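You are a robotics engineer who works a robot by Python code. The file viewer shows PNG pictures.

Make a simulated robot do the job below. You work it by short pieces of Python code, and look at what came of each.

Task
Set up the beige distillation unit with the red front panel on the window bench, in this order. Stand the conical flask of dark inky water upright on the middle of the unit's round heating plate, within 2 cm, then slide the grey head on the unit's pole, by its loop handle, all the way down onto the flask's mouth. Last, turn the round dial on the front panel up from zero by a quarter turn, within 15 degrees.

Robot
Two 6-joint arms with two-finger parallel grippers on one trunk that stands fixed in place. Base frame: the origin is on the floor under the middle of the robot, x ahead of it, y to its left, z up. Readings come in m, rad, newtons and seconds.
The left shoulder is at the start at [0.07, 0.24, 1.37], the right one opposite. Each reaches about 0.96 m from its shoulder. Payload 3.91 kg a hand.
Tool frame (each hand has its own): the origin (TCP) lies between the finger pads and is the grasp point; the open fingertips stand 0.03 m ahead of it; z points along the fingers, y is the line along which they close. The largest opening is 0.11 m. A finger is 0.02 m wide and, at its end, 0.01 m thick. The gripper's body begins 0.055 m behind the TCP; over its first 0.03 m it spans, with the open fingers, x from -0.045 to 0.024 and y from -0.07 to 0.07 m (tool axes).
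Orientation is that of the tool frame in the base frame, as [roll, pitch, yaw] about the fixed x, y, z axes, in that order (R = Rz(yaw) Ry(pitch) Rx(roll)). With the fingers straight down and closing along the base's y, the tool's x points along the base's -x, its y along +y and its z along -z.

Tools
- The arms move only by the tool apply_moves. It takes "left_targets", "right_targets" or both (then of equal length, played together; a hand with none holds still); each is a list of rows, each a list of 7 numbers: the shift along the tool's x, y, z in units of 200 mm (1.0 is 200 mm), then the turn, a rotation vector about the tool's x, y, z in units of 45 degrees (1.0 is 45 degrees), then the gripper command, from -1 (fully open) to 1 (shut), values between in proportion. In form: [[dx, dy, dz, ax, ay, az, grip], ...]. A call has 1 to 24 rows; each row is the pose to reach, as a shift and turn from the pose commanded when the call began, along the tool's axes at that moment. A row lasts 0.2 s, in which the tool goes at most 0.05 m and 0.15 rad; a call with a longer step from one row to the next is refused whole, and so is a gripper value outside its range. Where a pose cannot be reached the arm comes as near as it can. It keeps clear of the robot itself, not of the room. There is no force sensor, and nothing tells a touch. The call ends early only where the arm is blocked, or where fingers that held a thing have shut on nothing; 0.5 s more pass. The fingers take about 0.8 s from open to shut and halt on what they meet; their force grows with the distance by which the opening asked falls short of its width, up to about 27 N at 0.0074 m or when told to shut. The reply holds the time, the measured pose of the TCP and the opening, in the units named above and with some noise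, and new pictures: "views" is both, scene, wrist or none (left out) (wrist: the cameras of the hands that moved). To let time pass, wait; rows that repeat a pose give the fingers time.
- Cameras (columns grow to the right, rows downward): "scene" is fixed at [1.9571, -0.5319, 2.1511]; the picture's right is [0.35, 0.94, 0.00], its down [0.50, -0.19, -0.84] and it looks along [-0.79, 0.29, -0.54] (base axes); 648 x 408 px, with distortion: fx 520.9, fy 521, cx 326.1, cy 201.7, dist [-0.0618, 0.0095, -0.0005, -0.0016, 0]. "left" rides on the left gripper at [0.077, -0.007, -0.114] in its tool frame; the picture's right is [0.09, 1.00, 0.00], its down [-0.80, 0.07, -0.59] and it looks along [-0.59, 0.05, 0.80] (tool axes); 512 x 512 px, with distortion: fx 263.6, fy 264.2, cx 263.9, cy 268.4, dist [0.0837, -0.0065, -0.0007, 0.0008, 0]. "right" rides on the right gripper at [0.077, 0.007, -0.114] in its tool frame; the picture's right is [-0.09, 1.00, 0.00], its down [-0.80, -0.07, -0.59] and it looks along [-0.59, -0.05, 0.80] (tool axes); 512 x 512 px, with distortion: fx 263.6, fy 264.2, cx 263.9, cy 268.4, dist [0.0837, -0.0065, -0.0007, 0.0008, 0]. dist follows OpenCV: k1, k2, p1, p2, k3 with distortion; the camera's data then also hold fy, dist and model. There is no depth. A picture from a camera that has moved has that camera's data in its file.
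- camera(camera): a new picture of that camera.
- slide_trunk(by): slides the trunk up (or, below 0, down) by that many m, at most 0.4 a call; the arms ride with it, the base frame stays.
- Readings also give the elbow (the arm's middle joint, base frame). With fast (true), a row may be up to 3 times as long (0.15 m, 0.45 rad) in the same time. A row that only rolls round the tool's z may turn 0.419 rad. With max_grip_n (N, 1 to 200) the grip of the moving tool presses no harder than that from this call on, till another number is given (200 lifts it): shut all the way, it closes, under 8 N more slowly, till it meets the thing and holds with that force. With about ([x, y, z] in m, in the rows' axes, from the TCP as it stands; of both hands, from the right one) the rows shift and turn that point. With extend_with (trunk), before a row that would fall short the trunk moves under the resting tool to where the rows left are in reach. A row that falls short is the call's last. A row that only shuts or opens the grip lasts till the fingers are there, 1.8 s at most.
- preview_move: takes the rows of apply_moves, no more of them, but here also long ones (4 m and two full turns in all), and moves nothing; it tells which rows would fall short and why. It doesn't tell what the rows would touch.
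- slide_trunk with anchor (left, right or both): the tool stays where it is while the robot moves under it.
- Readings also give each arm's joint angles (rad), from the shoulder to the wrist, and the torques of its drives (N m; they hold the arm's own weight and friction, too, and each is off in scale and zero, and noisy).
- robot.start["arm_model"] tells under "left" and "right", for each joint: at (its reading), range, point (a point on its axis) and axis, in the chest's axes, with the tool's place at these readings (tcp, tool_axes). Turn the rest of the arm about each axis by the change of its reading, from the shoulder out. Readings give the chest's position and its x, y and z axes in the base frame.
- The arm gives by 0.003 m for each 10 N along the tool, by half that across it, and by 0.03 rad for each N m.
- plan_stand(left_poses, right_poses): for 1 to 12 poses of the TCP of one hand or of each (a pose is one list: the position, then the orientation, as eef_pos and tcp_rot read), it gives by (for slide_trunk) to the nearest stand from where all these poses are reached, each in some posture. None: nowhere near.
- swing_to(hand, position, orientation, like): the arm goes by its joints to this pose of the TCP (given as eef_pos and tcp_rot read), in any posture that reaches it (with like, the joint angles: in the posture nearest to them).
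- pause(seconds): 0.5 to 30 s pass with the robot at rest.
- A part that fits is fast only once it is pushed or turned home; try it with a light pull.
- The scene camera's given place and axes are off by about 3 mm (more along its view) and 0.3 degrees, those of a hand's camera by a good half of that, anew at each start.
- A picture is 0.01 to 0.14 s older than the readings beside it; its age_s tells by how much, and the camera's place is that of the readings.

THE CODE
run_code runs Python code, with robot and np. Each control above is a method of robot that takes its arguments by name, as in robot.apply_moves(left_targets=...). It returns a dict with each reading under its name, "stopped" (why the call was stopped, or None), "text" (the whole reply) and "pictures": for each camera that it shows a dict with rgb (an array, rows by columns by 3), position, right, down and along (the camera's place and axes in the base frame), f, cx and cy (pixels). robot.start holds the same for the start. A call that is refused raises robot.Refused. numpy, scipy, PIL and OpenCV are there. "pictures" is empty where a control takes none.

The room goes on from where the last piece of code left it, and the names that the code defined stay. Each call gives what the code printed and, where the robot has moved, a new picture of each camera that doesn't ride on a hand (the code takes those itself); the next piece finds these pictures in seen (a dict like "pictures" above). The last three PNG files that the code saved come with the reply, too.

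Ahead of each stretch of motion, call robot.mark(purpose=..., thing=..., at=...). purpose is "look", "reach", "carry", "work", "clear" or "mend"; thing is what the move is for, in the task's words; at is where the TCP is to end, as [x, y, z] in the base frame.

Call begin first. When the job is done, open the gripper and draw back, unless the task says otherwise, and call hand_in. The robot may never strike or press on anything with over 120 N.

Request:
begin()

```text
The code runs in /workdir/runs/start0.
time_s: 0.0
left_eef_pos: [0.4465, 0.4324, 1.4285]
left_tcp_rot: [-3.14, 0.001, -3.141]
left_gripper_width: 0.1099
left_joint angles: [-0.019, 2.496, 0.0, 1.874, 2.47, -1.307, 0.188]
left_joint torques: [6.86, 8.3, -0.75, -7.29, -0.05, 0.01, -0.01]
left_elbow: [0.0966, 0.4847, 1.695]
right_eef_pos: [0.3524, -0.5306, 1.4394]
right_tcp_rot: [-3.141, 0.0, -3.142]
right_gripper_width: 0.11
right_joint angles: [0.454, 1.937, 0.0, 1.908, 2.063, -1.883, 0.33]
right_joint torques: [4.66, 10.88, -1.74, -2.77, 0.26, 0.21, 0.2]
right_elbow: [0.0222, -0.6254, 1.5091]
trunk travel left (down, up): [-0.865, 0.075]
chest position: [0.0022, 0.0004, 1.3687]
chest axes: [[1.0, 0.0, -0.0016], [0.0, 1.0, 0.0005], [0.0016, -0.0005, 1.0]]
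at 0 s; pictures: scene
```

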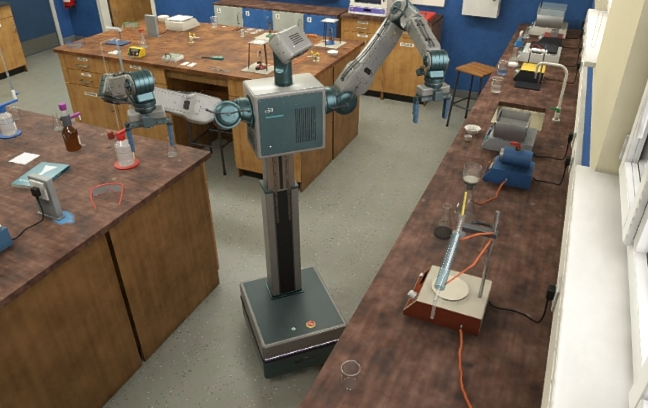

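```python
from PIL import Image
import cv2
print(robot.start.keys())
print(robot.start['arm_model'])
P={}
for c in ['scene','left','right']:
    r=robot.camera(camera=c); P[c]=r['pictures'][c]
    print({k:v for k,v in P[c].items() if k!='rgb'})
def crop(p,box,s,name):
    im=Image.fromarray(p['rgb']).crop(box); im=im.resize((int(im.width*s),int(im.height*s)),Image.LANCZOS); im.save(name)
crop(P['scene'],(380,150,540,360),5,'a.png')
crop(P['left'],(0,0,512,512),2,'l.png')
crop(P['right'],(0,0,512,512),2,'r.png')
```

```text
dict_keys(['stopped', 'text', 'time_s', 'left_eef_pos', 'left_tcp_rot', 'left_gripper_width', 'left_joint angles', 'left_joint torques', 'left_elbow', 'right_eef_pos', 'right_tcp_rot', 'right_gripper_width', 'right_joint angles', 'right_joint torques', 'right_elbow', 'trunk travel left (down, up)', 'chest position', 'chest axes', 'pictures', 'arm_model'])
{'left': {'at': [-0.01833, 2.49634, 0.0, 1.87483, 2.46912, -1.3076, 0.1878], 'range': [[-1.15192, 2.96706], [-0.40143, 2.56563], [0.0, 0.0], [0.03491, 2.51327], [-2.86234, 2.86234], [-2.00713, 2.00713], [-3.00197, 3.00197]], 'point': [[0.0678, 0.1665, 0.0007], [0.0678, 0.2407, 0.0007], [0.0695, 0.3147, 0.0989], [0.0933, 0.4874, 0.3277], [0.209, 0.4781, 0.3135], [0.4416, 0.434, 0.251], [0.4419, 0.434, 0.196]], 'axis': [[0.0, -1.0, 0.0005], [0.9999, 0.0, -0.0168], [0.0, 0.0, 0.0], [-0.0101, 0.7986, -0.6017], [-0.95, 0.1802, 0.2551], [-0.1865, -0.9824, -0.0008], [-0.0054, 0.0003, 1.0]], 'slides': [False, False, False, False, False, False, False], 'tcp': [0.4426, 0.434, 0.061], 'tool_axes': [[-1.0, -0.0002, -0.0054], [-0.0002, 1.0, -0.0003], [0.0054, -0.0003, -1.0]]}, 'right': {'at': [0.45413, 1.93819, 0.0, 1.90695, 2.06246, -1.88321, 0.32934], 'range': [[-1.15192, 2.96706], [-0.40143, 2.56563], [0.0, 0.0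], [0.03491, 2.51327], [-2.86234, 2.86234], [-2.00713, 2.00713], [-3.00197, 3.00197]], 'point': [[0.0678, -0.1651, 0.0009], [0.0678, -0.2393, 0.0009], [0.0484, -0.3541, 0.0406], [0.021, -0.6219, 0.1421], [0.1276, -0.6041, 0.1867], [0.3479, -0.5287, 0.2624], [0.348, -0.5287, 0.2074]], 'axis': [[0.0, -1.0, 0.0005], [-0.8979, -0.0002, -0.4401], [0.0, 0.0, 0.0], [-0.4108, 0.3595, 0.8379], [0.8998, 0.308, 0.309], [0.3235, -0.9462, 0.0011], [0.002, -0.0005, -1.0]], 'slides': [False, False, False, False, False, False, False], 'tcp': [0.3482, -0.5288, 0.0724], 'tool_axes': [[-1.0, -0.0001, -0.002], [-0.0001, 1.0, -0.0005], [0.002, -0.0005, -1.0]]}}
{'position': array([ 1.9571, -0.5319,  2.1511]), 'right': array([0.3482, 0.9374, 0.    ]), 'down': array([ 0.502 , -0.1865, -0.8445]), 'along': array([-0.7917,  0.2941, -0.5355]), 'f': 520.9, 'cx': 326.1, 'cy': 201.7, 'fy': 521.0, 'dist': array([-0.0618,  0.0095, -0.0005, -0.0016,  0.    ]), 'model': 'radial', 'age_s': 0.039}
{'position': array([0.3703, 0.427 , 1.5401]), 'right': array([-8.740e-02,  9.962e-01, -6.000e-04]), 'down': array([0.8002, 0.0705, 0.5955]), 'along': array([ 0.5933,  0.0516, -0.8033]), 'f': 263.6, 'cx': 263.9, 'cy': 268.4, 'fy': 264.2, 'dist': array([ 0.0837, -0.0065, -0.0007,  0.0008,  0.    ]), 'model': 'radial', 'age_s': 0.017}
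{'position': array([ 0.2782, -0.5233,  1.5515]), 'right': array([ 8.840e-02,  9.961e-01, -4.000e-04]), 'down': array([ 0.8019, -0.071 ,  0.5933]), 'along': array([ 0.5909, -0.0527, -0.805 ]), 'f': 263.6, 'cx': 263.9, 'cy': 268.4, 'fy': 264.2, 'dist': array([ 0.0837, -0.0065, -0.0007,  0.0008,  0.    ]), 'model': 'radial', 'age_s': 0.039}
at 0 s; pictures: a.png, l.png, r.png
```

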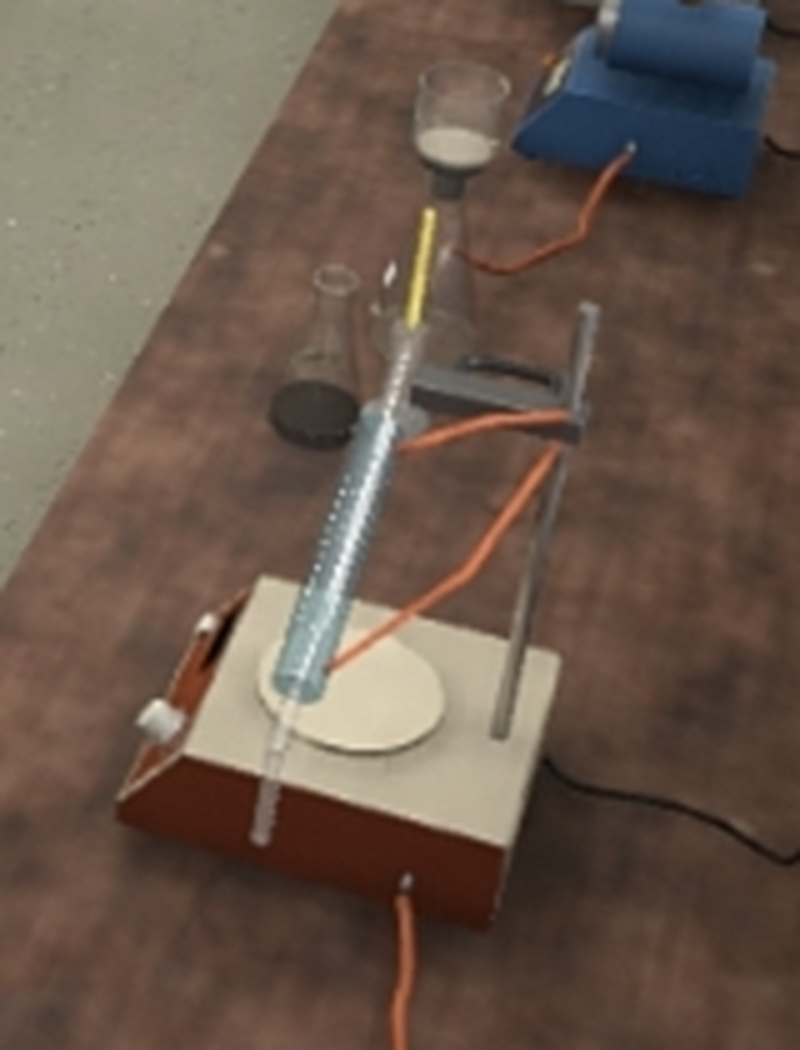

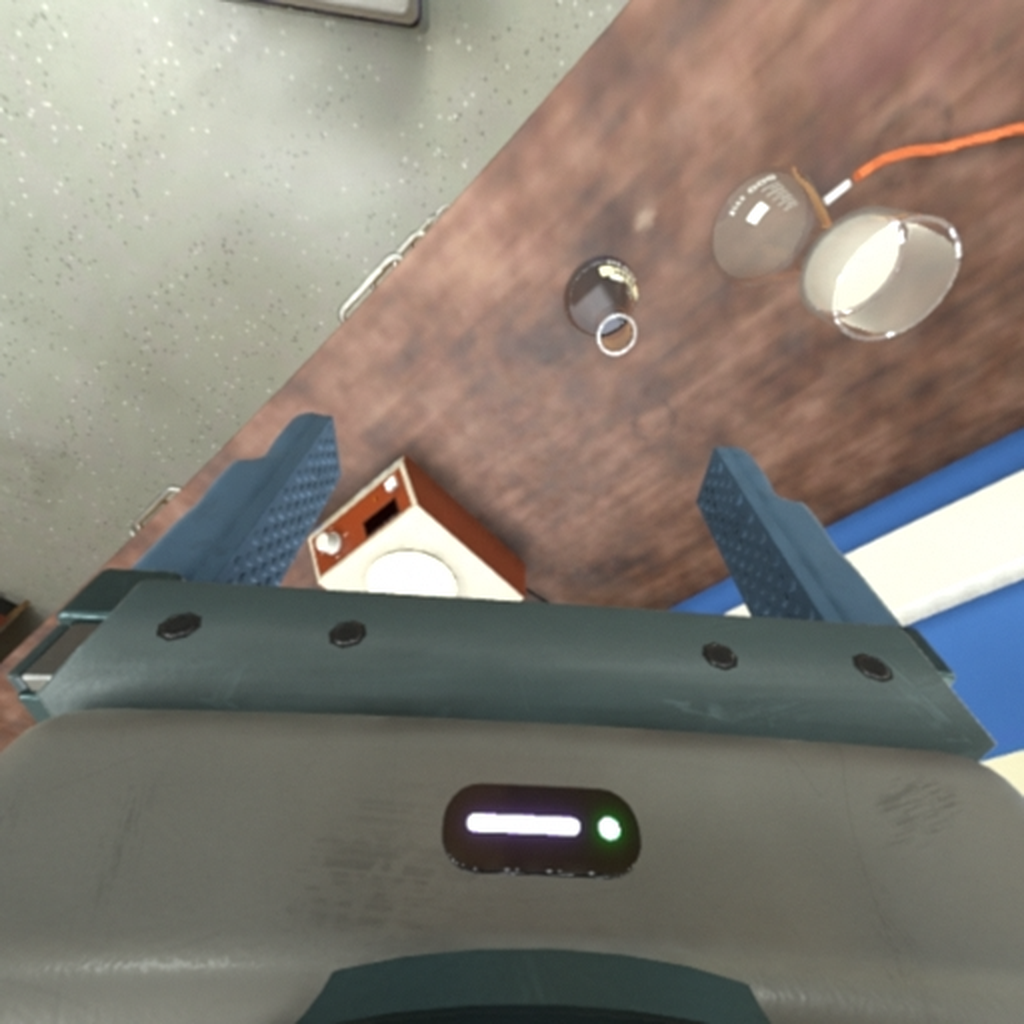

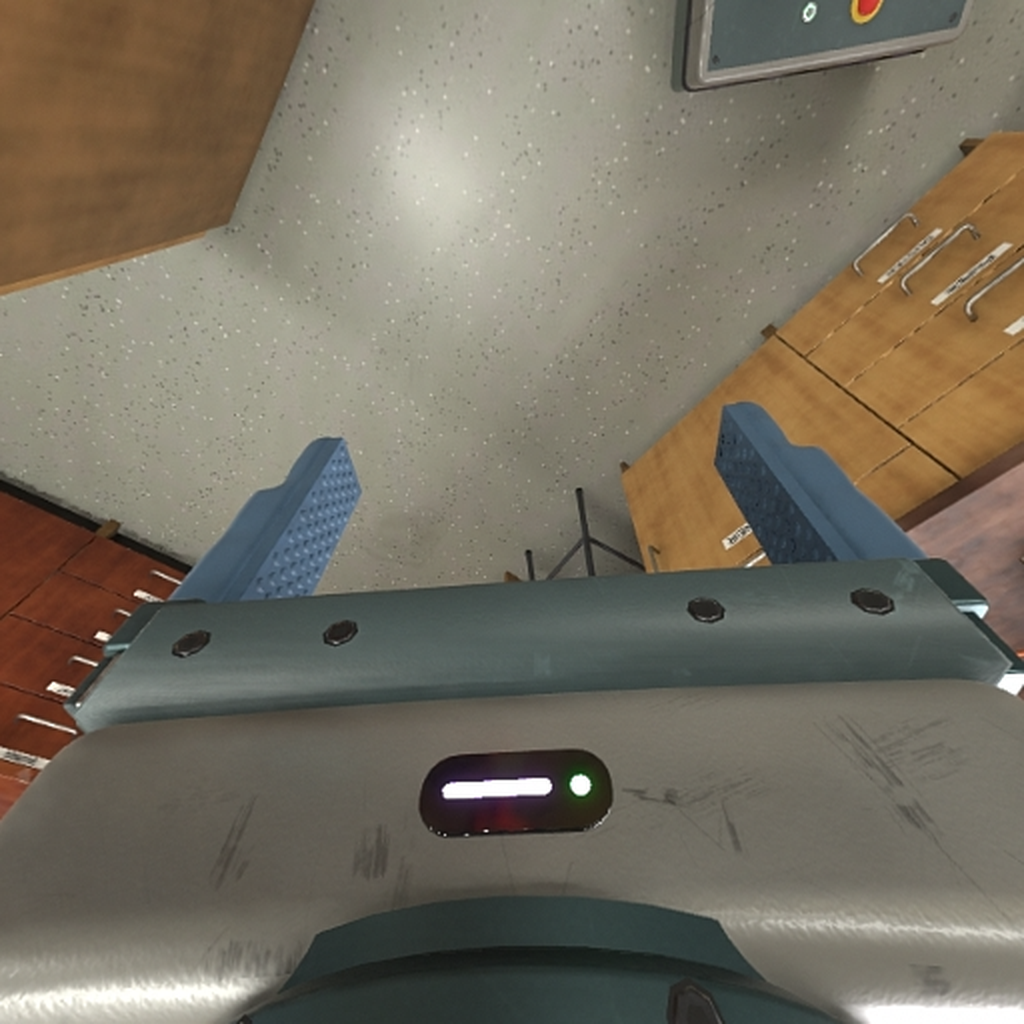

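```python
from scipy.spatial.transform import Rotation as Rot
def Kd(p): return np.array([[p['f'],0,p['cx']],[0,p['fy'],p['cy']],[0,0,1]]),np.array(p['dist'],float)
def Rc(p):
    M=np.array([p['right'],p['down'],p['along']]).T
    U,S,V=np.linalg.svd(M); return U@V
def ray(p,uv):
    K,d=Kd(p); x=cv2.undistortPoints(np.array([[uv]],float),K,d)[0,0]
    v=Rc(p)@np.array([x[0],x[1],1]); return np.array(p['position']),v/np.linalg.norm(v)
def proj(p,X):
    K,d=Kd(p); X=np.atleast_2d(X); Xc=(X-p['position'])@Rc(p)
    return cv2.projectPoints(Xc.astype(float),np.zeros(3),np.zeros(3),K,d)[0][:,0]
def tri(*obs):
    A=np.zeros((3,3));b=np.zeros(3)
    for p,uv in obs:
        o,v=ray(p,uv);M=np.eye(3)-np.outer(v,v);A+=M;b+=M@o
    X=np.linalg.solve(A,b)
    return X.round(4),[ (proj(p,X)[0]-uv).round(1) for p,uv in obs]
def onz(p,uv,z):
    o,v=ray(p,uv);return (o+v*(z-o[2])/v[2]).round(4)
from PIL import ImageDraw
def zoom(p,box,s,name,pts=None,grid=10,gain=1):
    a=p['rgb'] if gain==1 else np.clip(255*(p['rgb']/255.)**(1/gain),0,255).astype('uint8')
    im=Image.fromarray(a).crop(box); im=im.resize((int(im.width*s),int(im.height*s)),Image.BICUBIC)
    d=ImageDraw.Draw(im)
    if grid:
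        for u in range((box[0]//grid+1)*grid,box[2],grid):
            x=(u-box[0]+.5)*s; d.line([x,0,x,8],fill='yellow'); d.text((x+2,8),str(u),fill='yellow')
        for v in range((box[1]//grid+1)*grid,box[3],grid):
            y=(v-box[1]+.5)*s; d.line([0,y,8,y],fill='yellow'); d.text((10,y-4),str(v),fill='yellow')
        for u in range((box[0]//grid+1)*grid,box[2],grid):
            for v in range((box[1]//grid+1)*grid,box[3],grid):
                x=(u-box[0]+.5)*s;y=(v-box[1]+.5)*s; d.ellipse([x-1,y-1,x+1,y+1],fill='yellow')
    if pts is not None:
        for u,v in proj(p,np.array(pts)):
            x=(u-box[0]+.5)*s;y=(v-box[1]+.5)*s; d.ellipse([x-1.5,y-1.5,x+1.5,y+1.5],fill='lime')
    im.save(name)
def avg(c,n=8):
    ps=[robot.camera(camera=c)['pictures'][c] for i in range(n)]
    p=dict(ps[-1]); p['rgb']=np.mean([q['rgb'].astype(float) for q in ps],0).round().astype('uint8')
    for k in ['position','right','down','along']: p[k]=np.mean([q[k] for q in ps],0)
    return p
S0=avg('scene');L0=avg('left')
zoom(S0,(420,180,510,270),11,'a.png',gain=1.3)
zoom(S0,(395,250,505,345),10,'b.png',gain=1.3)
zoom(L0,(140,110,340,310),5.5,'l.png')
```

```text
at 0 s; pictures: a.png, b.png, l.png
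```

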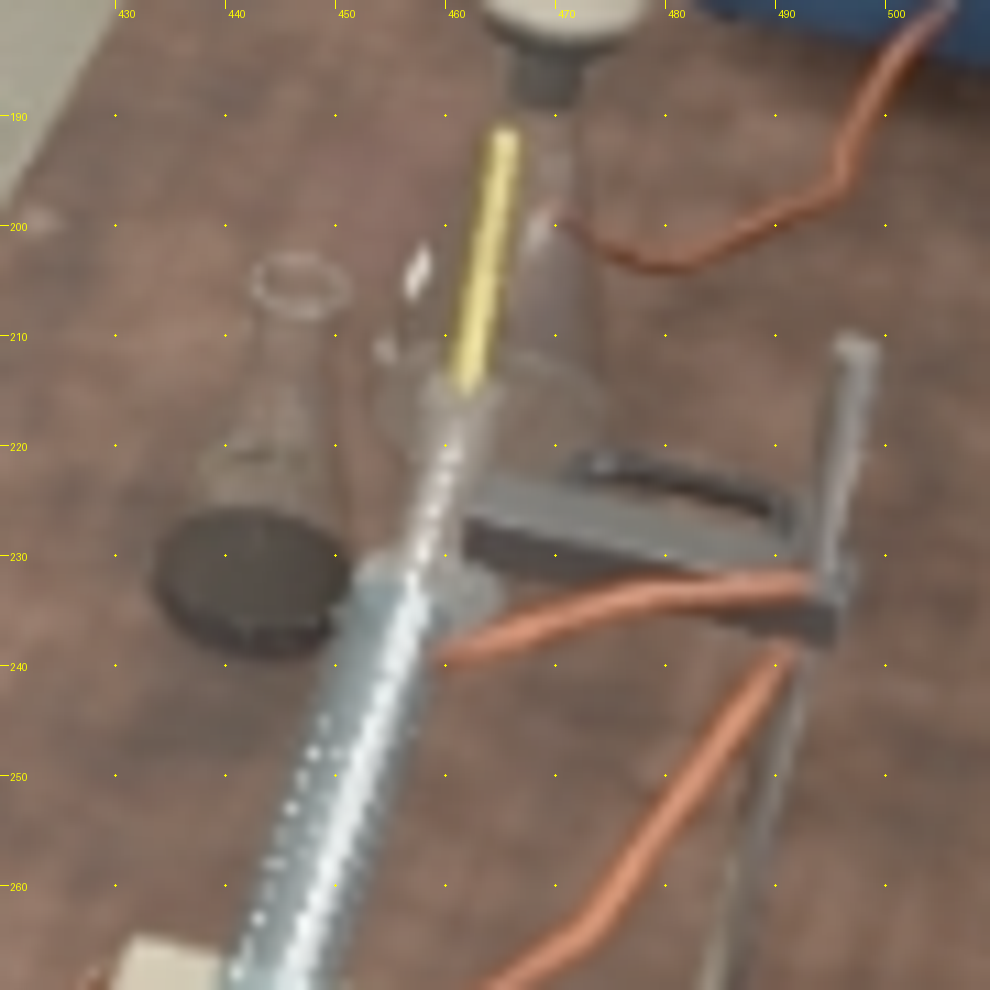

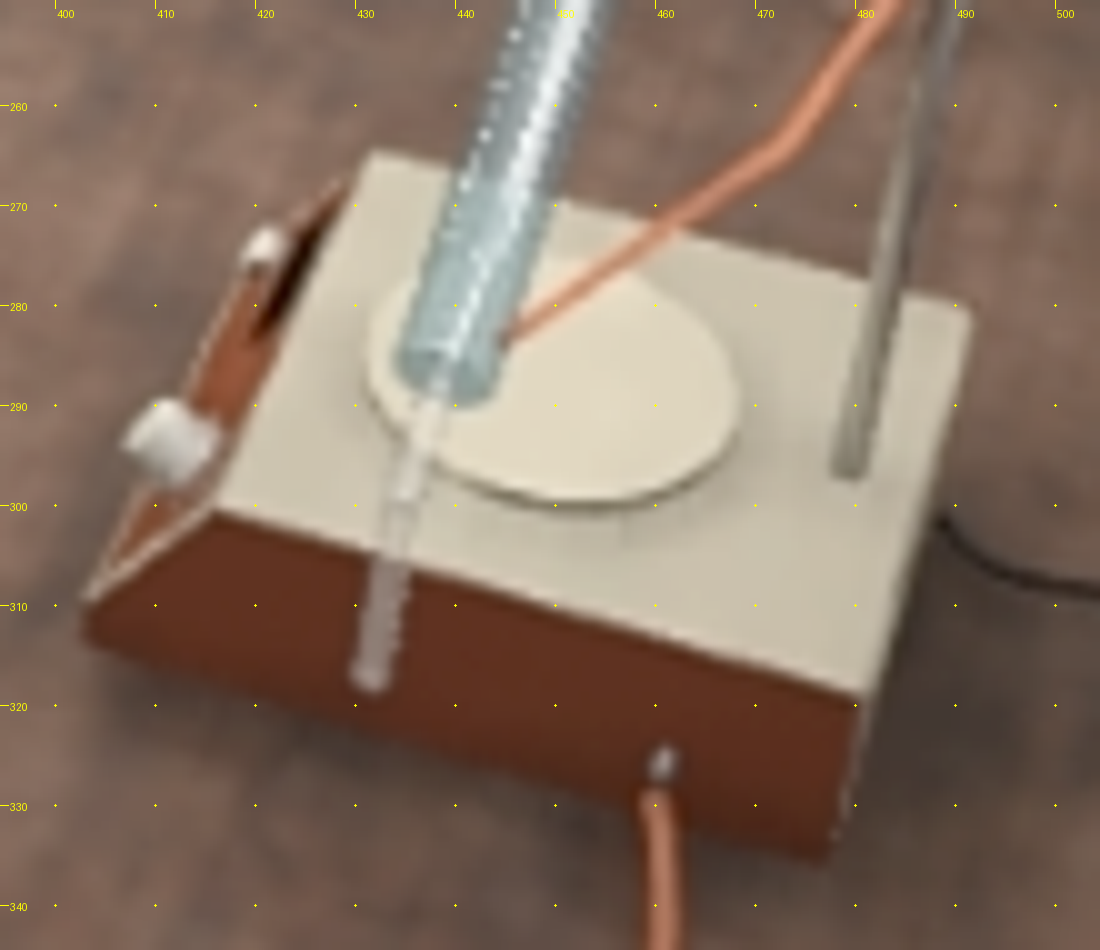

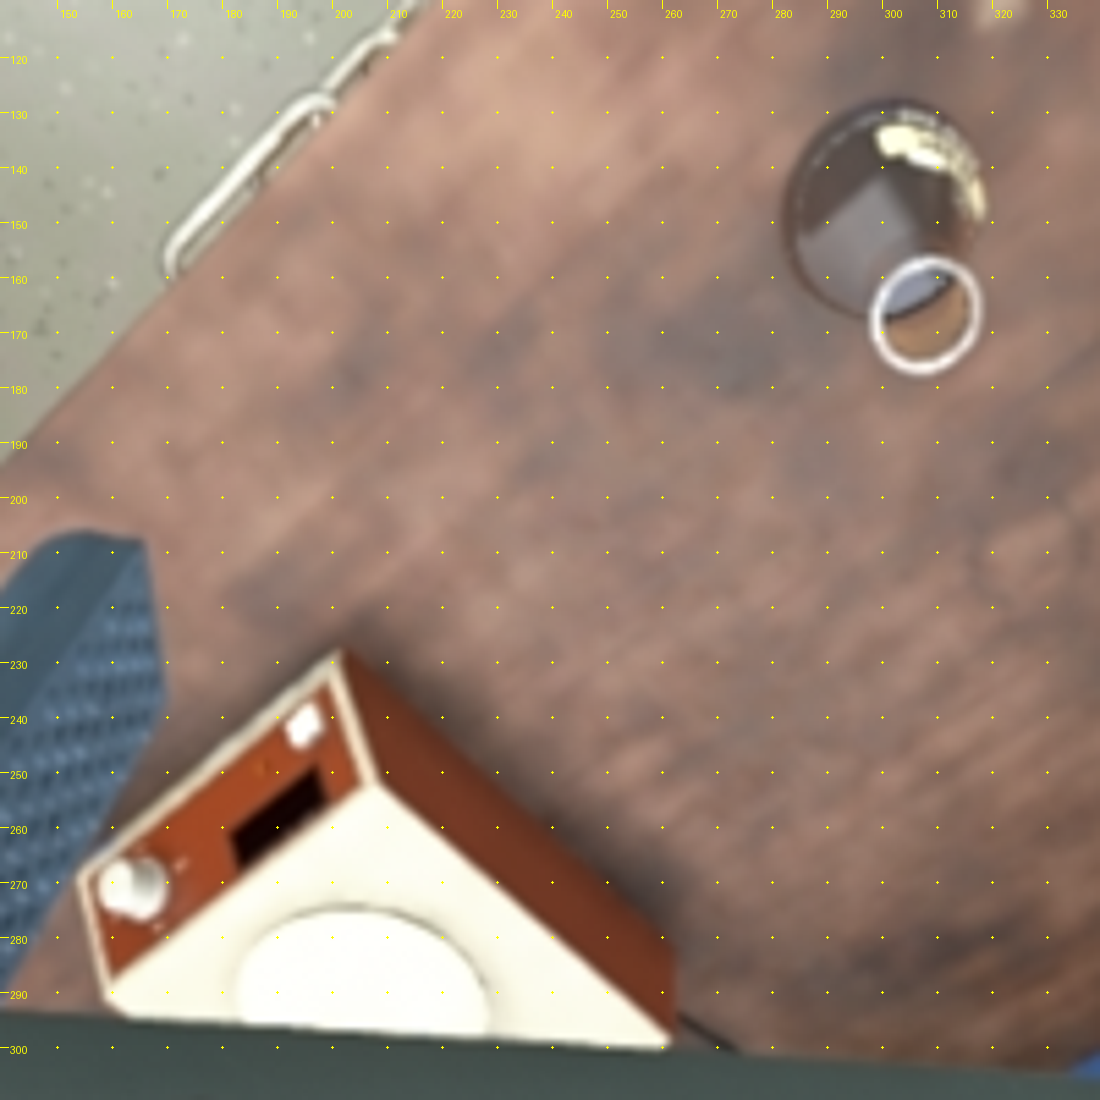

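```python
print('mouth',tri((S0,(446.8,205.5)),(L0,(308,167))))
print('liquid',tri((S0,(442.7,231.5)),(L0,(300.5,148))))
print('top front far',tri((S0,(431.7,264.4)),(L0,(207.5,251.5))))
print('top front near',tri((S0,(416,300.3)),(L0,(158.5,290))))
print('top back far',tri((S0,(491.7,280.3)),(L0,(262,299))))
print('low front near',tri((S0,(402.8,309.5)),(L0,(153.3,269))))
print('dial top',tri((S0,(409.3,292)),(L0,(161,271))))
print('switch',tri((S0,(420.6,274)),(L0,(194.5,241.5))))
print('plate',tri((S0,(449.7,287.3)),(L0,(205.5,292.5))))
print('spot',tri((S0,(423,199.7)),(L0,(322,108))))
print('funnel rim',tri((S0,(472.5,167)),(L0,(448,138))))
```

```text
mouth (array([0.5048, 0.5185, 1.0382]), [array([ 0.2, -0. ]), array([-0.3, -0.2])])
liquid (array([0.502 , 0.5186, 0.9096]), [array([ 0., -0.]), array([-0., -0.])])
top front far (array([0.7443, 0.3173, 0.9797]), [array([-0.1,  0. ]), array([0.2, 0.1])])
top front near (array([0.8859, 0.1773, 0.9784]), [array([-0.2, -0. ]), array([0.2, 0.1])])
top back far (array([0.8933, 0.4669, 0.9805]), [array([ 0., -0.]), array([-0., -0.])])
low front near (array([0.8576, 0.1491, 0.9216]), [array([-0.1, -0. ]), array([0.2, 0.1])])
dial top (array([0.8291, 0.1859, 0.9634]), [array([0.3, 0. ]), array([-0.3, -0.2])])
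switch (array([0.7403, 0.2784, 0.944 ]), [array([-0.2, -0. ]), array([0.3, 0.2])])
plate (array([0.8776, 0.3079, 0.9861]), [array([-0.2,  0. ]), array([0.2, 0.1])])
spot (array([0.4053, 0.5017, 1.0147]), [array([ 7. , -0.9]), array([-14.3, -10.8])])
funnel rim (array([0.4285, 0.6727, 1.1444]), [array([ 0.4, -0.2]), array([-1.5, -0.7])])
at 0 s; pictures: none, as the robot has not moved
```

```python
U=np.array([1,-1,0])/2**.5; W=np.array([1,1,0])/2**.5; Z=np.array([0,0,1.])
C=np.array([0.8776,0.3079,0])
def loc(X): X=np.array(X)-C; return np.array([X@U,X@W,X[2]]).round(4)
def glob(u,w,z): return C+u*U+w*W+z*Z
def onplane(p,uv,X0,n):
    o,v=ray(p,uv); return o+v*((X0-o)@n)/(v@n)
pole=onz(S0,(479.5,296.3),0.98);print('pole',pole,loc(pole))
for n,uv in dict(poletop=(497.5,211),thermtop=(465.5,191.5),thermbot=(462,215),cap=(457.5,234),armfront_top=(462.5,224.5),armback=(495,232.5),h1=(472,222),h2=(491,226)).items():
    print(n,loc(onplane(S0,uv,C,U)),loc(onplane(S0,uv,C-0.04*U,U)))
for n,uv in dict(condend=(439.5,286),tip=(431.5,317.5),condstart=(455,235)).items():
    print(n,loc(onplane(S0,uv,C,W)))
print('flask',loc([.503,.5185,.9]),'funnel',loc([.4285,.6727,1.14]),'shoulder',loc([.07,.24,1.37]),loc([.07,-.24,1.37]))
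print('edge',loc(onz(L0,(170,162),.9)),loc(onz(L0,(140,194),.9)))
print('dial',loc([0.8291, 0.1859, 0.9634]),loc([0.8576, 0.1491, 0.9216]),loc([0.8859, 0.1773, 0.9784]))
for uv in [(298,168),(318,166),(308,156.3),(307,177.7)]: print(onz(L0,uv,1.038))
for uv in [(282,149),(319,147),(302,127.5)]: print(onz(L0,uv,.91))
zoom(S0,(445,205,505,250),18,'a.png',gain=1.3,grid=0)
```

```text
pole [0.9455 0.3818 0.98  ] [-0.0042  0.1003  0.98  ]
poletop [0.     0.0996 1.318 ] [-0.04    0.0976  1.2934]
thermtop [ 0.0000e+00 -7.0000e-04  1.3593e+00] [-0.04   -0.0057  1.336 ]
thermbot [0.0000e+00 5.0000e-04 1.2764e+00] [-0.04   -0.0044  1.2506]
cap [ 0.     -0.0033  1.2043] [-0.04   -0.0084  1.1764]
armfront_top [0.     0.0068 1.2431] [-0.04    0.002   1.2164]
armback [-0.      0.1054  1.2423] [-0.04    0.1036  1.2155]
h1 [-0.      0.0334  1.26  ] [-0.04    0.0294  1.2338]
h2 [0.     0.0902 1.2617] [-0.04    0.0879  1.2355]
condend [ 0.2223 -0.      1.1717]
tip [ 0.2766 -0.      1.0985]
condstart [ 0.0784 -0.      1.2534]
flask [-0.4138 -0.116   0.9   ] funnel [-0.5755 -0.0596  1.14  ] shoulder [-0.523  -0.6191  1.37  ] [-0.1836 -0.9585  1.37  ]
edge [-0.1672 -0.2809  0.9   ] [-0.0501 -0.2802  0.9   ]
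dial [ 0.052  -0.1206  0.9634] [ 0.0981 -0.1264  0.9216] [ 0.0982 -0.0865  0.9784]
[0.5083 0.5014 1.038 ]
[0.5021 0.537  1.038 ]
[0.4874 0.5157 1.038 ]
[0.5241 0.5211 1.038 ]
[0.5072 0.4785 0.91  ]
[0.497  0.5585 0.91  ]
[0.4635 0.5148 0.91  ]
at 0 s; pictures: a.png
```

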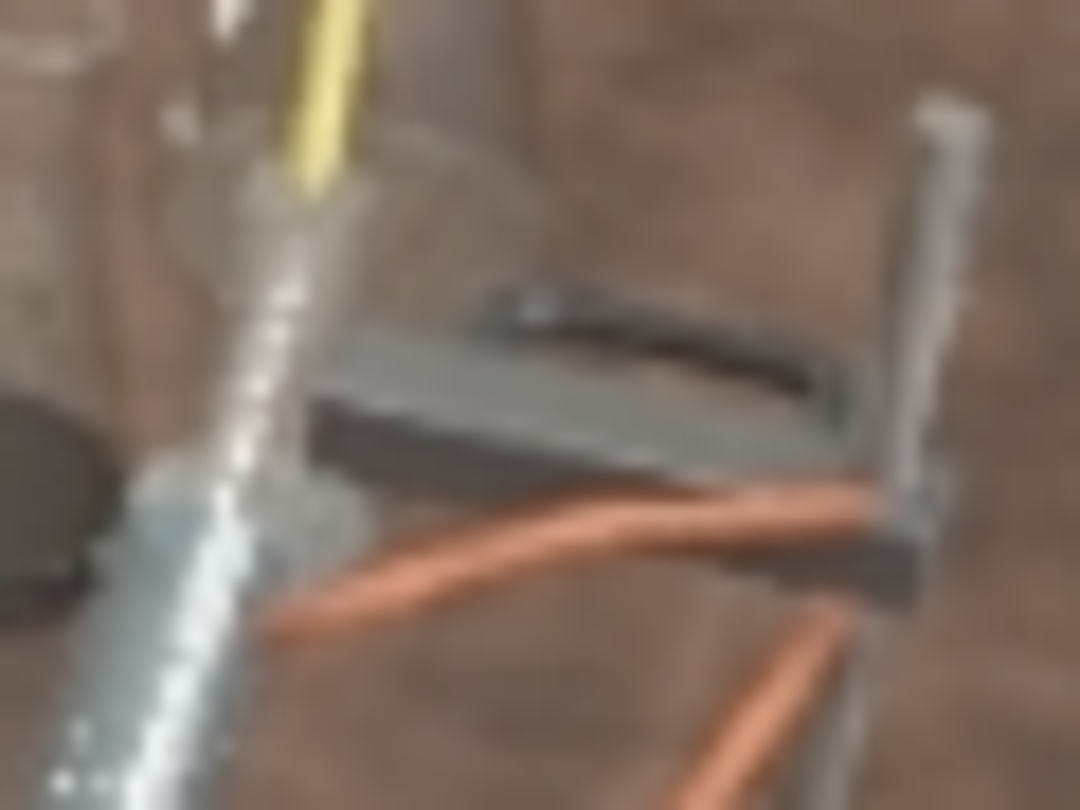

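```python
from scipy.optimize import least_squares
from scipy.spatial.transform import Slerp
AM=robot.start['arm_model']
def fk(h,q,cz=1.3687,full=False):
    m=AM[h];R=np.eye(3);t=np.zeros(3);pts=[]
    for i in range(7):
        a=np.array(m['axis'][i]);p=np.array(m['point'][i]);pts.append(R@p+t)
        if i==2: continue
        Ri=Rot.from_rotvec(a/np.linalg.norm(a)*(q[i]-m['at'][i])).as_matrix()
        t=t+R@(p-Ri@p);R=R@Ri
    c=np.array([0.0022,0.0004,cz])
    out=(R@np.array(m['tcp'])+t+c,R@np.array(m['tool_axes']).T)
    return out+(np.array(pts)+c,) if full else out
idx=[0,1,3,4,5,6]
def ik(h,X,R,q0,cz=1.3687):
    rg=np.array(AM[h]['range'])[idx]
    def f(x):
        q=np.zeros(7);q[idx]=x;p,r=fk(h,q,cz);return np.r_[p-X,0.3*Rot.from_matrix(r@R.T).as_rotvec()]
    s=least_squares(f,np.clip(np.array(q0)[idx],rg[:,0]+1e-4,rg[:,1]-1e-4),bounds=(rg[:,0],rg[:,1]))
    q=np.zeros(7);q[idx]=s.x;return q,np.linalg.norm(s.fun)
def allik(h,X,R,cz=1.3687,n=25):
    rg=np.array(AM[h]['range']);out=[];rs=np.random.RandomState(0)
    for i in range(n):
        q,e=ik(h,X,R,rs.uniform(rg[:,0],rg[:,1]),cz)
        if e<1e-3 and not any(np.abs(q-o).max()<.05 for o in out): out.append(q)
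    return out
def ori(yaw,tilt,roll=0):
    # tilt: deg below horizontal; roll 0: camera below, 180: camera above
    y,t=np.radians([yaw,tilt]);z=np.array([np.cos(y)*np.cos(t),np.sin(y)*np.cos(t),-np.sin(t)]);yy=np.array([-np.sin(y),np.cos(y),0])
    return np.array([np.cross(yy,z),yy,z]).T@Rot.from_euler('z',roll,degrees=True).as_matrix()
np.set_printoptions(suppress=True,precision=3,linewidth=150)
for cz in [1.3687,1.2]:
  print('cz',cz)
  for n,X,R in [('flask',[.503,.5185,1.02],ori(30,20,0)),('flask up',[.503,.5185,1.02],ori(30,20,180)),('plate',[.878,.308,1.106],ori(5,20,0)),('plate up',[.878,.308,1.106],ori(5,20,180)),('handle',glob(-.045,.06,1.235),ori(-30,0,90)),('handle',glob(-.045,.06,1.235),ori(-30,0,-90)),('dial',glob(.052,-.125,.966),ori(45,35,180))]:
    for q in allik('left',np.array(X),R,cz,14): print(n,q,'elbow',fk('left',q,cz,True)[2][3])
```

```text
cz 1.3687
flask [-0.305  0.786  0.     2.037 -0.353 -0.916  1.236] elbow [0.002 0.531 1.087]
flask [-0.305  0.786  0.     2.037  2.789  0.915 -1.905] elbow [0.002 0.531 1.087]
flask up [-0.306  0.786  0.     2.037  2.789  0.915  1.237] elbow [0.002 0.531 1.087]
flask up [-0.306  0.786  0.     2.037 -0.353 -0.915 -1.905] elbow [0.002 0.531 1.087]
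plate [ 0.714  0.091  0.     1.18  -0.004 -0.678  0.077] elbow [0.353 0.278 1.074]
handle [ 0.909  0.375  0.     0.921 -1.627  0.8    0.407] elbow [0.384 0.391 1.151]
handle [ 0.909  0.376  0.     0.921  1.515 -0.8   -2.734] elbow [0.384 0.391 1.151]
handle [ 0.91   0.376  0.     0.921 -1.627  0.8   -2.734] elbow [0.384 0.391 1.151]
handle [ 0.909  0.376  0.     0.921  1.515 -0.8    0.408] elbow [0.384 0.391 1.151]
dial [ 0.774 -0.249  0.     0.765  2.094  1.075  1.204] elbow [0.362 0.14  1.1  ]
dial [ 0.774 -0.249  0.     0.765 -1.048 -1.076 -1.937] elbow [0.362 0.14  1.1  ]
cz 1.2
plate [ 0.907  0.099  0.     1.323  0.014 -1.012  0.052] elbow [0.404 0.282 0.966]
handle [ 1.126  0.389  0.     0.997 -1.885  0.925  0.748] elbow [0.421 0.396 1.056]
handle [ 1.126  0.389  0.     0.997  1.256 -0.925 -2.394] elbow [0.421 0.396 1.056]
handle [ 1.126  0.389  0.     0.997 -1.885  0.925 -2.394] elbow [0.421 0.396 1.056]
handle [ 1.126  0.389  0.     0.997  1.256 -0.925  0.748] elbow [0.421 0.397 1.056]
dial [ 0.851 -0.288  0.     1.092  2.198  1.33   0.867] elbow [0.379 0.125 0.957]
dial [ 0.851 -0.288  0.     1.092 -0.944 -1.33  -2.275] elbow [0.379 0.125 0.957]
at 0 s; pictures: none, as the robot has not moved
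```

```python
st=robot.camera(camera='left')
def pose(r,h='left'): return np.array(r[h+'_eef_pos']),Rot.from_euler('xyz',r[h+'_tcp_rot']).as_matrix()
X0,R0=pose(st);q0=np.array(st['left_joint angles'])
F=np.array([.5035,.5185,1.02]);Rf=ori(30,18,180)
Xp=F-0.10*Rf[:,2]
def line(Xa,Ra,Xb,Rb,n):
    s=Slerp([0,1],Rot.from_matrix([Ra,Rb]));return [(Xa+(Xb-Xa)*t,s(t).as_matrix()) for t in np.arange(1,n+1)/n]
def check(path,q,cz=1.3687):
    for X,R in path:
        q,e=ik('left',X,R,q,cz);pts=fk('left',q,cz,True)[2];print(X,R[:,2],q[idx].round(2),round(e,3),'el',pts[3].round(2),'cam',(X+R@[.077,0,-.114]).round(2))
    return q
print(Rot.from_matrix(Rf@R0.T).as_rotvec())
check(line(X0,R0,Xp,Rf,20),q0)
qp,e=ik('left',Xp,Rf,[-0.306,0.786,0,2.037,-0.353,-0.915,-1.905]);print(qp,e)
pr=R0
for t in np.linspace(0,1,11):
    X,R=fk('left',q0+(qp-q0)*t);print(X,R[:,2],R[:,0],Rot.from_matrix(R@pr.T).magnitude());pr=R
zoom(S0,(380,0,480,130),7,'a.png',gain=1.3,grid=0)
zoom(S0,(85,55,195,165),8,'b.png',gain=1.3,grid=0)
```

```text
Traceback (most recent call last):
  File "code6", line 4, in <module>
    X0,R0=pose(st);q0=np.array(st['left_joint angles'])
          ~~~~^^^^
  File "code6", line 3, in pose
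    def pose(r,h='left'): return np.array(r[h+'_eef_pos']),Rot.from_euler('xyz',r[h+'_tcp_rot']).as_matrix()
                                          ~^^^^^^^^^^^^^^
KeyError: 'left_eef_pos'
at 0 s; pictures: none, as the robot has not moved
```

```python
st=robot.start
X0,R0=pose(st);q0=np.array(st['left_joint angles'])
F=np.array([.5035,.5185,1.02]);Rf=ori(30,18,180)
Xp=F-0.10*Rf[:,2]
def line(Xa,Ra,Xb,Rb,n):
    s=Slerp([0,1],Rot.from_matrix([Ra,Rb]));return [(Xa+(Xb-Xa)*t,s(t).as_matrix()) for t in np.arange(1,n+1)/n]
def check(path,q,cz=1.3687):
    for X,R in path:
        q,e=ik('left',X,R,q,cz);pts=fk('left',q,cz,True)[2];print(X,R[:,2],q[idx].round(2),round(e,3),'el',pts[3].round(2),'cam',(X+R@[.077,0,-.114]).round(2))
    return q
print(Rot.from_matrix(Rf@R0.T).as_rotvec())
check(line(X0,R0,Xp,Rf,20),q0)
qp,e=ik('left',Xp,Rf,[-0.306,0.786,0,2.037,-0.353,-0.915,-1.905]);print(qp,e)
pr=R0
for t in np.linspace(0,1,11):
    X,R=fk('left',q0+(qp-q0)*t);print(X,R[:,2],R[:,0],Rot.from_matrix(R@pr.T).magnitude());pr=R
zoom(S0,(380,0,480,130),7,'a.png',gain=1.3,grid=0)
zoom(S0,(85,55,195,165),8,'b.png',gain=1.3,grid=0)
```

```text
[ 1.581  0.422 -2.174]
[0.445 0.434 1.41 ] [-0.016  0.078 -0.997] [-0.05  2.52  1.92  2.4  -1.27  0.13] 0.0 el [0.11 0.48 1.7 ] cam [0.37 0.43 1.53]
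[0.444 0.436 1.391] [-0.024  0.159 -0.987] [-0.08  2.54  1.96  2.32 -1.24  0.08] 0.0 el [0.12 0.47 1.7 ] cam [0.37 0.43 1.51]
[0.443 0.438 1.372] [-0.023  0.239 -0.971] [-0.11  2.55  2.01  2.23 -1.2   0.04] 0.0 el [0.13 0.47 1.71] cam [0.37 0.43 1.49]
[0.441 0.44  1.353] [-0.013  0.317 -0.948] [-0.14  2.57  2.07  2.13 -1.16  0.02] 0.001 el [0.14 0.46 1.71] cam [0.37 0.43 1.47]
[0.44  0.442 1.334] [ 0.006  0.391 -0.92 ] [-0.17  2.57  2.12  2.01 -1.13  0.02] 0.004 el [0.15 0.46 1.7 ] cam [0.37 0.43 1.45]
[0.439 0.444 1.315] [ 0.033  0.461 -0.887] [-0.21  2.57  2.17  1.87 -1.1   0.03] 0.006 el [0.16 0.46 1.7 ] cam [0.37 0.43 1.44]
[0.438 0.446 1.296] [ 0.068  0.524 -0.849] [-0.25  2.57  2.23  1.73 -1.08  0.05] 0.007 el [0.17 0.46 1.7 ] cam [0.37 0.43 1.42]
[0.436 0.448 1.277] [ 0.111  0.58  -0.807] [-0.3   2.57  2.28  1.58 -1.08  0.09] 0.008 el [0.19 0.46 1.69] cam [0.37 0.43 1.4 ]
[0.435 0.45  1.259] [ 0.16   0.627 -0.762] [-0.36  2.57  2.32  1.42 -1.09  0.13] 0.008 el [0.21 0.46 1.68] cam [0.37 0.43 1.38]
[0.434 0.452 1.24 ] [ 0.215  0.665 -0.715] [-0.43  2.57  2.36  1.25 -1.12  0.17] 0.007 el [0.23 0.46 1.67] cam [0.37 0.43 1.36]
[0.433 0.454 1.221] [ 0.274  0.693 -0.666] [-0.52  2.57  2.4   1.1  -1.17  0.21] 0.005 el [0.26 0.46 1.66] cam [0.37 0.43 1.34]
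[0.431 0.456 1.202] [ 0.337  0.711 -0.617] [-0.61  2.57  2.43  0.94 -1.24  0.24] 0.003 el [0.28 0.46 1.64] cam [0.37 0.43 1.32]
[0.43  0.457 1.183] [ 0.402  0.718 -0.569] [-0.7   2.57  2.44  0.8  -1.32  0.25] 0.0 el [0.31 0.46 1.62] cam [0.37 0.43 1.3 ]
[0.429 0.459 1.164] [ 0.469  0.713 -0.521] [-0.8   2.53  2.45  0.65 -1.42  0.23] 0.0 el [0.32 0.48 1.59] cam [0.37 0.43 1.28]
[0.427 0.461 1.145] [ 0.535  0.698 -0.476] [-0.89  2.49  2.45  0.51 -1.52  0.17] 0.0 el [0.34 0.49 1.56] cam [0.36 0.43 1.26]
[0.426 0.463 1.126] [ 0.6    0.672 -0.434] [-0.99  2.45  2.44  0.36 -1.61  0.09] 0.0 el [0.34 0.5  1.53] cam [0.36 0.43 1.24]
[0.425 0.465 1.108] [ 0.662  0.637 -0.395] [-1.08  2.4   2.42  0.21 -1.68 -0.01] 0.0 el [0.35 0.52 1.5 ] cam [0.36 0.43 1.22]
[0.424 0.467 1.089] [ 0.721  0.591 -0.361] [-1.15  2.34  2.39  0.05 -1.71 -0.13] 0.002 el [0.34 0.53 1.47] cam [0.35 0.43 1.2 ]
[0.422 0.469 1.07 ] [ 0.775  0.537 -0.332] [-1.15  2.19  2.37 -0.15 -1.66 -0.36] 0.015 el [0.3  0.57 1.45] cam [0.35 0.43 1.18]
[0.421 0.471 1.051] [ 0.824  0.476 -0.309] [-1.15  2.04  2.33 -0.35 -1.57 -0.57] 0.025 el [0.25 0.61 1.43] cam [0.35 0.43 1.16]
[-0.549  0.859  0.     2.302 -0.518 -1.076 -1.729] 7.276599794250252e-11
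[0.445 0.434 1.43 ] [ 0.006 -0.002 -1.   ] [-1.    -0.001 -0.006] 0.0048534529050297094
[0.452 0.484 1.366] [ 0.013  0.107 -0.994] [-0.956  0.291  0.019] 0.31720587226794933
[0.459 0.52  1.302] [ 0.055  0.199 -0.978] [-0.826  0.56   0.068] 0.32095289034475527
[0.465 0.544 1.241] [ 0.13   0.271 -0.954] [-0.623  0.77   0.133] 0.3190719775407642
[0.47  0.556 1.184] [ 0.232  0.32  -0.919] [-0.381  0.899  0.217] 0.31192172509246174
[0.473 0.555 1.134] [ 0.351  0.349 -0.869] [-0.136  0.937  0.322] 0.3004092369777067
[0.473 0.546 1.094] [ 0.476  0.366 -0.8  ] [0.072 0.89  0.45 ] 0.28609029964918775
[0.468 0.53  1.065] [ 0.596  0.378 -0.709] [0.218 0.773 0.596] 0.27125749430286306
[0.459 0.51  1.049] [ 0.7    0.396 -0.594] [0.29  0.603 0.743] 0.25891264577518147
[0.443 0.49  1.044] [ 0.779  0.428 -0.459] [0.297 0.393 0.87 ] 0.25240767398228425
[0.421 0.471 1.051] [ 0.824  0.476 -0.309] [0.268 0.155 0.951] 0.2545614654037603
at 0 s; pictures: a.png, b.png
```

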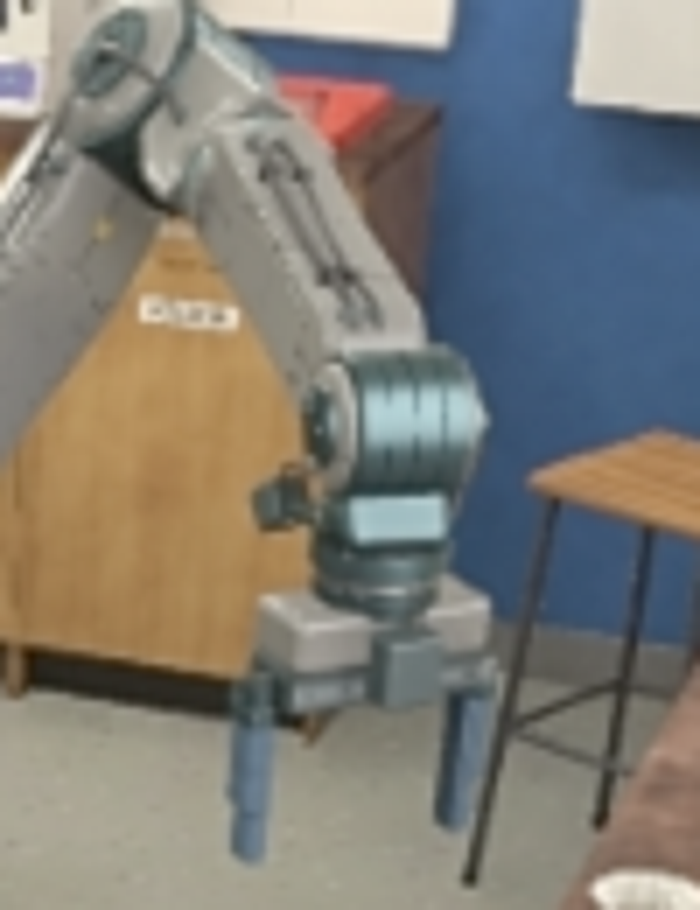

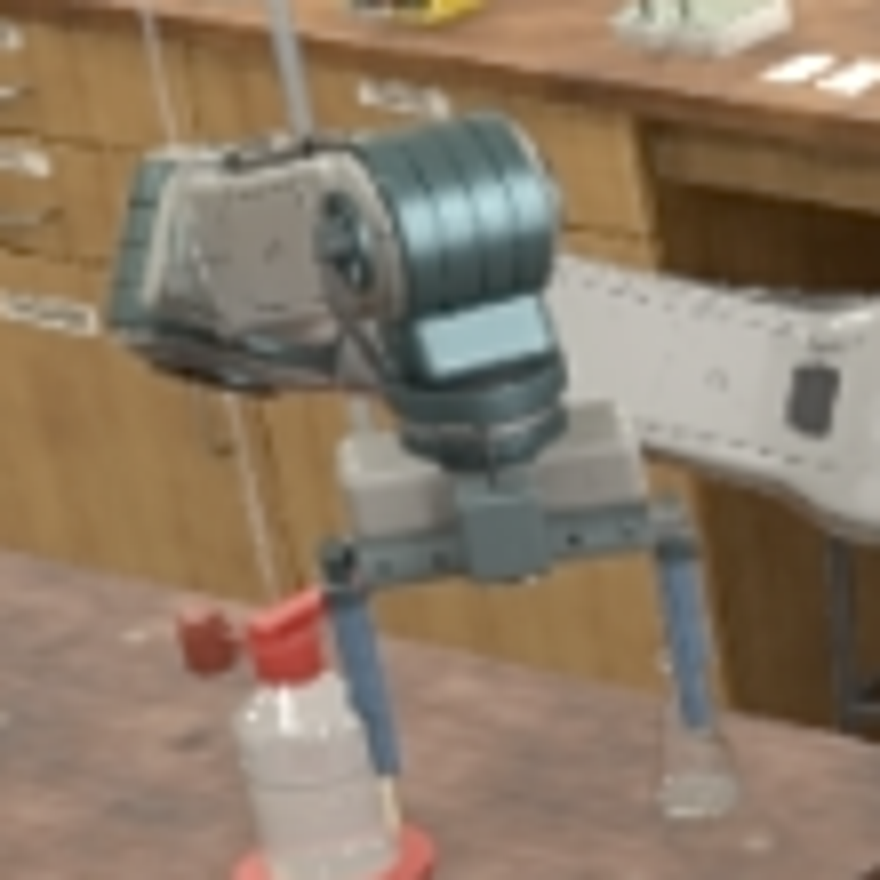

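```python
def campose(X,R):
    p=dict(L0);M=R@R0.T
    p['position']=X+M@(L0['position']-X0)
    for k in ['right','down','along']:p[k]=M@L0[k]
    return p
hp=np.array([[x,y,z] for x in(-.01,.01) for y in(-.068,.068) for z in (.03,0,-.03)]+[[x,y,z] for x in(-.045,.024) for y in(-.075,0,.075) for z in (-.055,-.09)]+[[.1,0,-.114]])
def clr(X,R,c,r,top):
    Q=X+hp@R.T;dr=np.maximum(np.linalg.norm(Q[:,:2]-c,axis=1)-r,0);dz=np.maximum(Q[:,2]-top,0);return np.hypot(dr,dz).min().round(3)
for Xw,Rw in [(np.array([.41,.445,1.13]),ori(22,10,180)),(np.array([.41,.43,1.13]),ori(18,8,180))]:
    qw,e=ik('left',Xw,Rw,qp);print(qw,e)
    for t in np.linspace(0,1,11):
        X,R,pts=fk('left',q0+(qw-q0)*t,full=True);print(X,R[:,2],pts[3],clr(X,R,[.5035,.5185],.02,1.04),clr(X,R,[.4285,.6727],.055,1.15))
    print(proj(campose(Xw,Rw),[glob(0,0,1.2),glob(0,0,1.12),glob(-.045,.06,1.235),glob(0,0,.986),F]))
```

```text
[-0.718  1.237  0.     2.465 -0.646 -1.213 -1.399] 8.12383438100034e-12
[0.445 0.434 1.43 ] [ 0.006 -0.002 -1.   ] [0.096 0.488 1.696] 0.361 0.275
[0.447 0.481 1.365] [-0.023  0.159 -0.987] [0.116 0.527 1.66 ] 0.302 0.207
[0.449 0.518 1.305] [-0.002  0.3   -0.954] [0.13  0.562 1.619] 0.231 0.152
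[0.453 0.542 1.251] [ 0.068  0.41  -0.91 ] [0.138 0.591 1.573] 0.176 0.108
[0.457 0.554 1.202] [ 0.178  0.482 -0.858] [0.138 0.615 1.524] 0.136 0.064
[0.46  0.553 1.161] [ 0.316  0.515 -0.797] [0.132 0.633 1.474] 0.11 0.041
[0.461 0.541 1.13 ] [ 0.467  0.511 -0.722] [0.117 0.645 1.424] 0.085 0.031
[0.457 0.521 1.11 ] [ 0.614  0.482 -0.625] [0.096 0.651 1.375] 0.066 0.036
[0.448 0.496 1.104] [ 0.745  0.44  -0.502] [0.069 0.65  1.33 ] 0.07 0.052
[0.432 0.47  1.111] [ 0.848  0.399 -0.35 ] [0.035 0.642 1.29 ] 0.075 0.074
[0.41  0.445 1.13 ] [ 0.913  0.369 -0.174] [-0.003  0.628  1.255] 0.105 0.099
[[514.819  18.588]
 [468.004  97.432]
 [467.751 -29.508]
 [418.19  182.556]
 [225.836 254.964]]
[-0.718  1.174  0.     2.464 -0.719 -1.119 -1.432] 1.5315928565300535e-13
[0.445 0.434 1.43 ] [ 0.006 -0.002 -1.   ] [0.096 0.488 1.696] 0.361 0.275
[0.449 0.482 1.364] [-0.012  0.157 -0.988] [0.115 0.529 1.658] 0.3 0.206
[0.453 0.519 1.302] [ 0.021  0.292 -0.956] [0.129 0.565 1.615] 0.227 0.15
[0.459 0.542 1.246] [ 0.101  0.393 -0.914] [0.136 0.595 1.566] 0.169 0.107
[0.464 0.551 1.195] [ 0.221  0.455 -0.863] [0.135 0.619 1.515] 0.125 0.063
[0.467 0.547 1.154] [ 0.365  0.475 -0.801] [0.127 0.637 1.462] 0.096 0.043
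[0.467 0.533 1.123] [ 0.517  0.461 -0.721] [0.111 0.647 1.41 ] 0.077 0.038
[0.463 0.51  1.104] [ 0.663  0.423 -0.617] [0.087 0.651 1.359] 0.064 0.047
[0.452 0.483 1.099] [ 0.79   0.376 -0.485] [0.057 0.647 1.313] 0.055 0.065
[0.434 0.456 1.109] [ 0.885  0.334 -0.324] [0.021 0.637 1.272] 0.065 0.088
[0.41 0.43 1.13] [ 0.942  0.306 -0.139] [-0.019  0.619  1.237] 0.103 0.114
[[462.145  30.628]
 [427.666 102.366]
 [417.648 -12.618]
 [389.567 182.952]
 [205.488 257.271]]
at 0 s; pictures: none, as the robot has not moved
```

```python
Xw,Rw=np.array([.425,.425,1.175]),ori(14,8,180)
qw,e=ik('left',Xw,Rw,qp);print(qw,e)
cl=[]
for t in np.linspace(0,1,21):
    X,R,pts=fk('left',q0+(qw-q0)*t,full=True);cl.append([clr(X,R,[.5035,.5185],.02,1.04),clr(X,R,[.4285,.6727],.055,1.15)])
print(np.min(cl,0))
check(line(Xw,Rw,F-.085*Rf[:,2],Rf,5),qw)
def eul(R): return Rot.from_matrix(R).as_euler('xyz').tolist()
if np.min(cl)>0.055 and e<1e-3:
    robot.mark(purpose='reach',thing='conical flask of dark inky water',at=F.tolist())
    st=robot.swing_to(hand='left',position=Xw.tolist(),orientation=eul(Rw),like=qw.tolist());print(st['text'])
    L1=avg('left');zoom(L1,(0,0,512,512),2,'l.png',grid=0,pts=[F,glob(0,0,1.2),glob(0,0,.986)])
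```

```text
[-0.777  1.57   0.     2.513 -0.639 -1.316 -1.168] 0.009334166983949201
[0.088 0.025]
[0.427 0.436 1.149] [ 0.941  0.291 -0.174] [-0.81  1.57  2.48 -0.62 -1.32 -1.13] 0.0 el [0.08 0.65 1.35] cam [0.33 0.41 1.24]
[0.428 0.446 1.124] [ 0.917  0.34  -0.208] [-0.64  1.2   2.43 -0.56 -1.13 -1.47] 0.0 el [-0.    0.62  1.24] cam [0.34 0.41 1.22]
[0.43  0.457 1.098] [ 0.89   0.387 -0.242] [-0.59  1.05  2.38 -0.53 -1.08 -1.6 ] 0.0 el [-0.03  0.6   1.19] cam [0.35 0.42 1.2 ]
[0.432 0.467 1.072] [ 0.858  0.432 -0.276] [-0.55  0.94  2.32 -0.51 -1.06 -1.69] 0.0 el [-0.04  0.57  1.15] cam [0.35 0.43 1.18]
[0.433 0.478 1.046] [ 0.824  0.476 -0.309] [-0.51  0.85  2.26 -0.5  -1.05 -1.75] 0.0 el [-0.05  0.55  1.12] cam [0.36 0.44 1.15]
at 0 s; pictures: none, as the robot has not moved
```

```python
res=[]
for x in [.42,.44,.46]:
 for y in [.38,.41,.44]:
  for z in [1.12,1.15]:
   for yaw,tilt in [(10,5),(20,5),(20,12),(30,5),(40,8)]:
    Xw,Rw=np.array([x,y,z]),ori(yaw,tilt,180)
    qw,e=ik('left',Xw,Rw,qp)
    if e>1e-3: continue
    cl=[]
    for t in np.linspace(0.3,1,15):
        X,R=fk('left',q0+(qw-q0)*t);cl.append([clr(X,R,[.5035,.5185],.02,1.04),clr(X,R,[.4285,.6727],.055,1.15)])
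    res.append([x,y,z,yaw,tilt,qw[1],qw[3],*np.min(cl,0),np.min(cl)])
res=np.array(res);print(res[np.argsort(-res[:,-1])][:25])
```

```text
[[ 0.46   0.44   1.15  20.    12.     1.1    2.424  0.051  0.05   0.05 ]
 [ 0.42   0.44   1.15  30.     5.     0.842  2.473  0.045  0.053  0.045]
 [ 0.46   0.44   1.15  20.     5.     0.994  2.391  0.041  0.047  0.041]
 [ 0.44   0.41   1.15  20.    12.     0.904  2.497  0.041  0.075  0.041]
 [ 0.44   0.44   1.15  20.    12.     1.256  2.462  0.064  0.04   0.04 ]
 [ 0.44   0.44   1.15  20.     5.     1.098  2.428  0.05   0.039  0.039]
 [ 0.42   0.44   1.12  20.    12.     1.165  2.442  0.055  0.039  0.039]
 [ 0.42   0.38   1.12  20.    12.     0.604  2.503  0.039  0.101  0.039]
 [ 0.42   0.44   1.15  40.     8.     0.597  2.477  0.039  0.064  0.039]
 [ 0.44   0.41   1.15  10.     5.     1.173  2.441  0.038  0.048  0.038]
 [ 0.44   0.44   1.12  20.    12.     1.051  2.408  0.038  0.046  0.038]
 [ 0.42   0.41   1.12  20.    12.     0.861  2.476  0.037  0.073  0.037]
 [ 0.42   0.44   1.12  20.     5.     1.02   2.402  0.042  0.036  0.036]
 [ 0.46   0.44   1.12  10.     5.     1.144  2.309  0.035  0.036  0.035]
 [ 0.42   0.41   1.15  20.     5.     0.89   2.497  0.035  0.067  0.035]
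 [ 0.44   0.44   1.15  30.     5.     0.776  2.435  0.034  0.056  0.034]
 [ 0.42   0.44   1.12  30.     5.     0.738  2.411  0.034  0.052  0.034]
 [ 0.46   0.41   1.15  10.     5.     1.053  2.405  0.033  0.06   0.033]
 [ 0.42   0.41   1.15  10.     5.     1.348  2.474  0.053  0.032  0.032]
 [ 0.46   0.41   1.15  20.    12.     0.824  2.457  0.031  0.078  0.031]
 [ 0.42   0.44   1.12  40.     8.     0.534  2.418  0.031  0.061  0.031]
 [ 0.42   0.38   1.15  10.     5.     0.942  2.51   0.03   0.078  0.03 ]
 [ 0.44   0.44   1.15  40.     8.     0.552  2.436  0.03   0.062  0.03 ]
 [ 0.42   0.44   1.15  20.     5.     1.232  2.462  0.065  0.029  0.029]
 [ 0.46   0.44   1.15  30.     5.     0.716  2.396  0.029  0.058  0.029]]
at 0 s; pictures: none, as the robot has not moved
```

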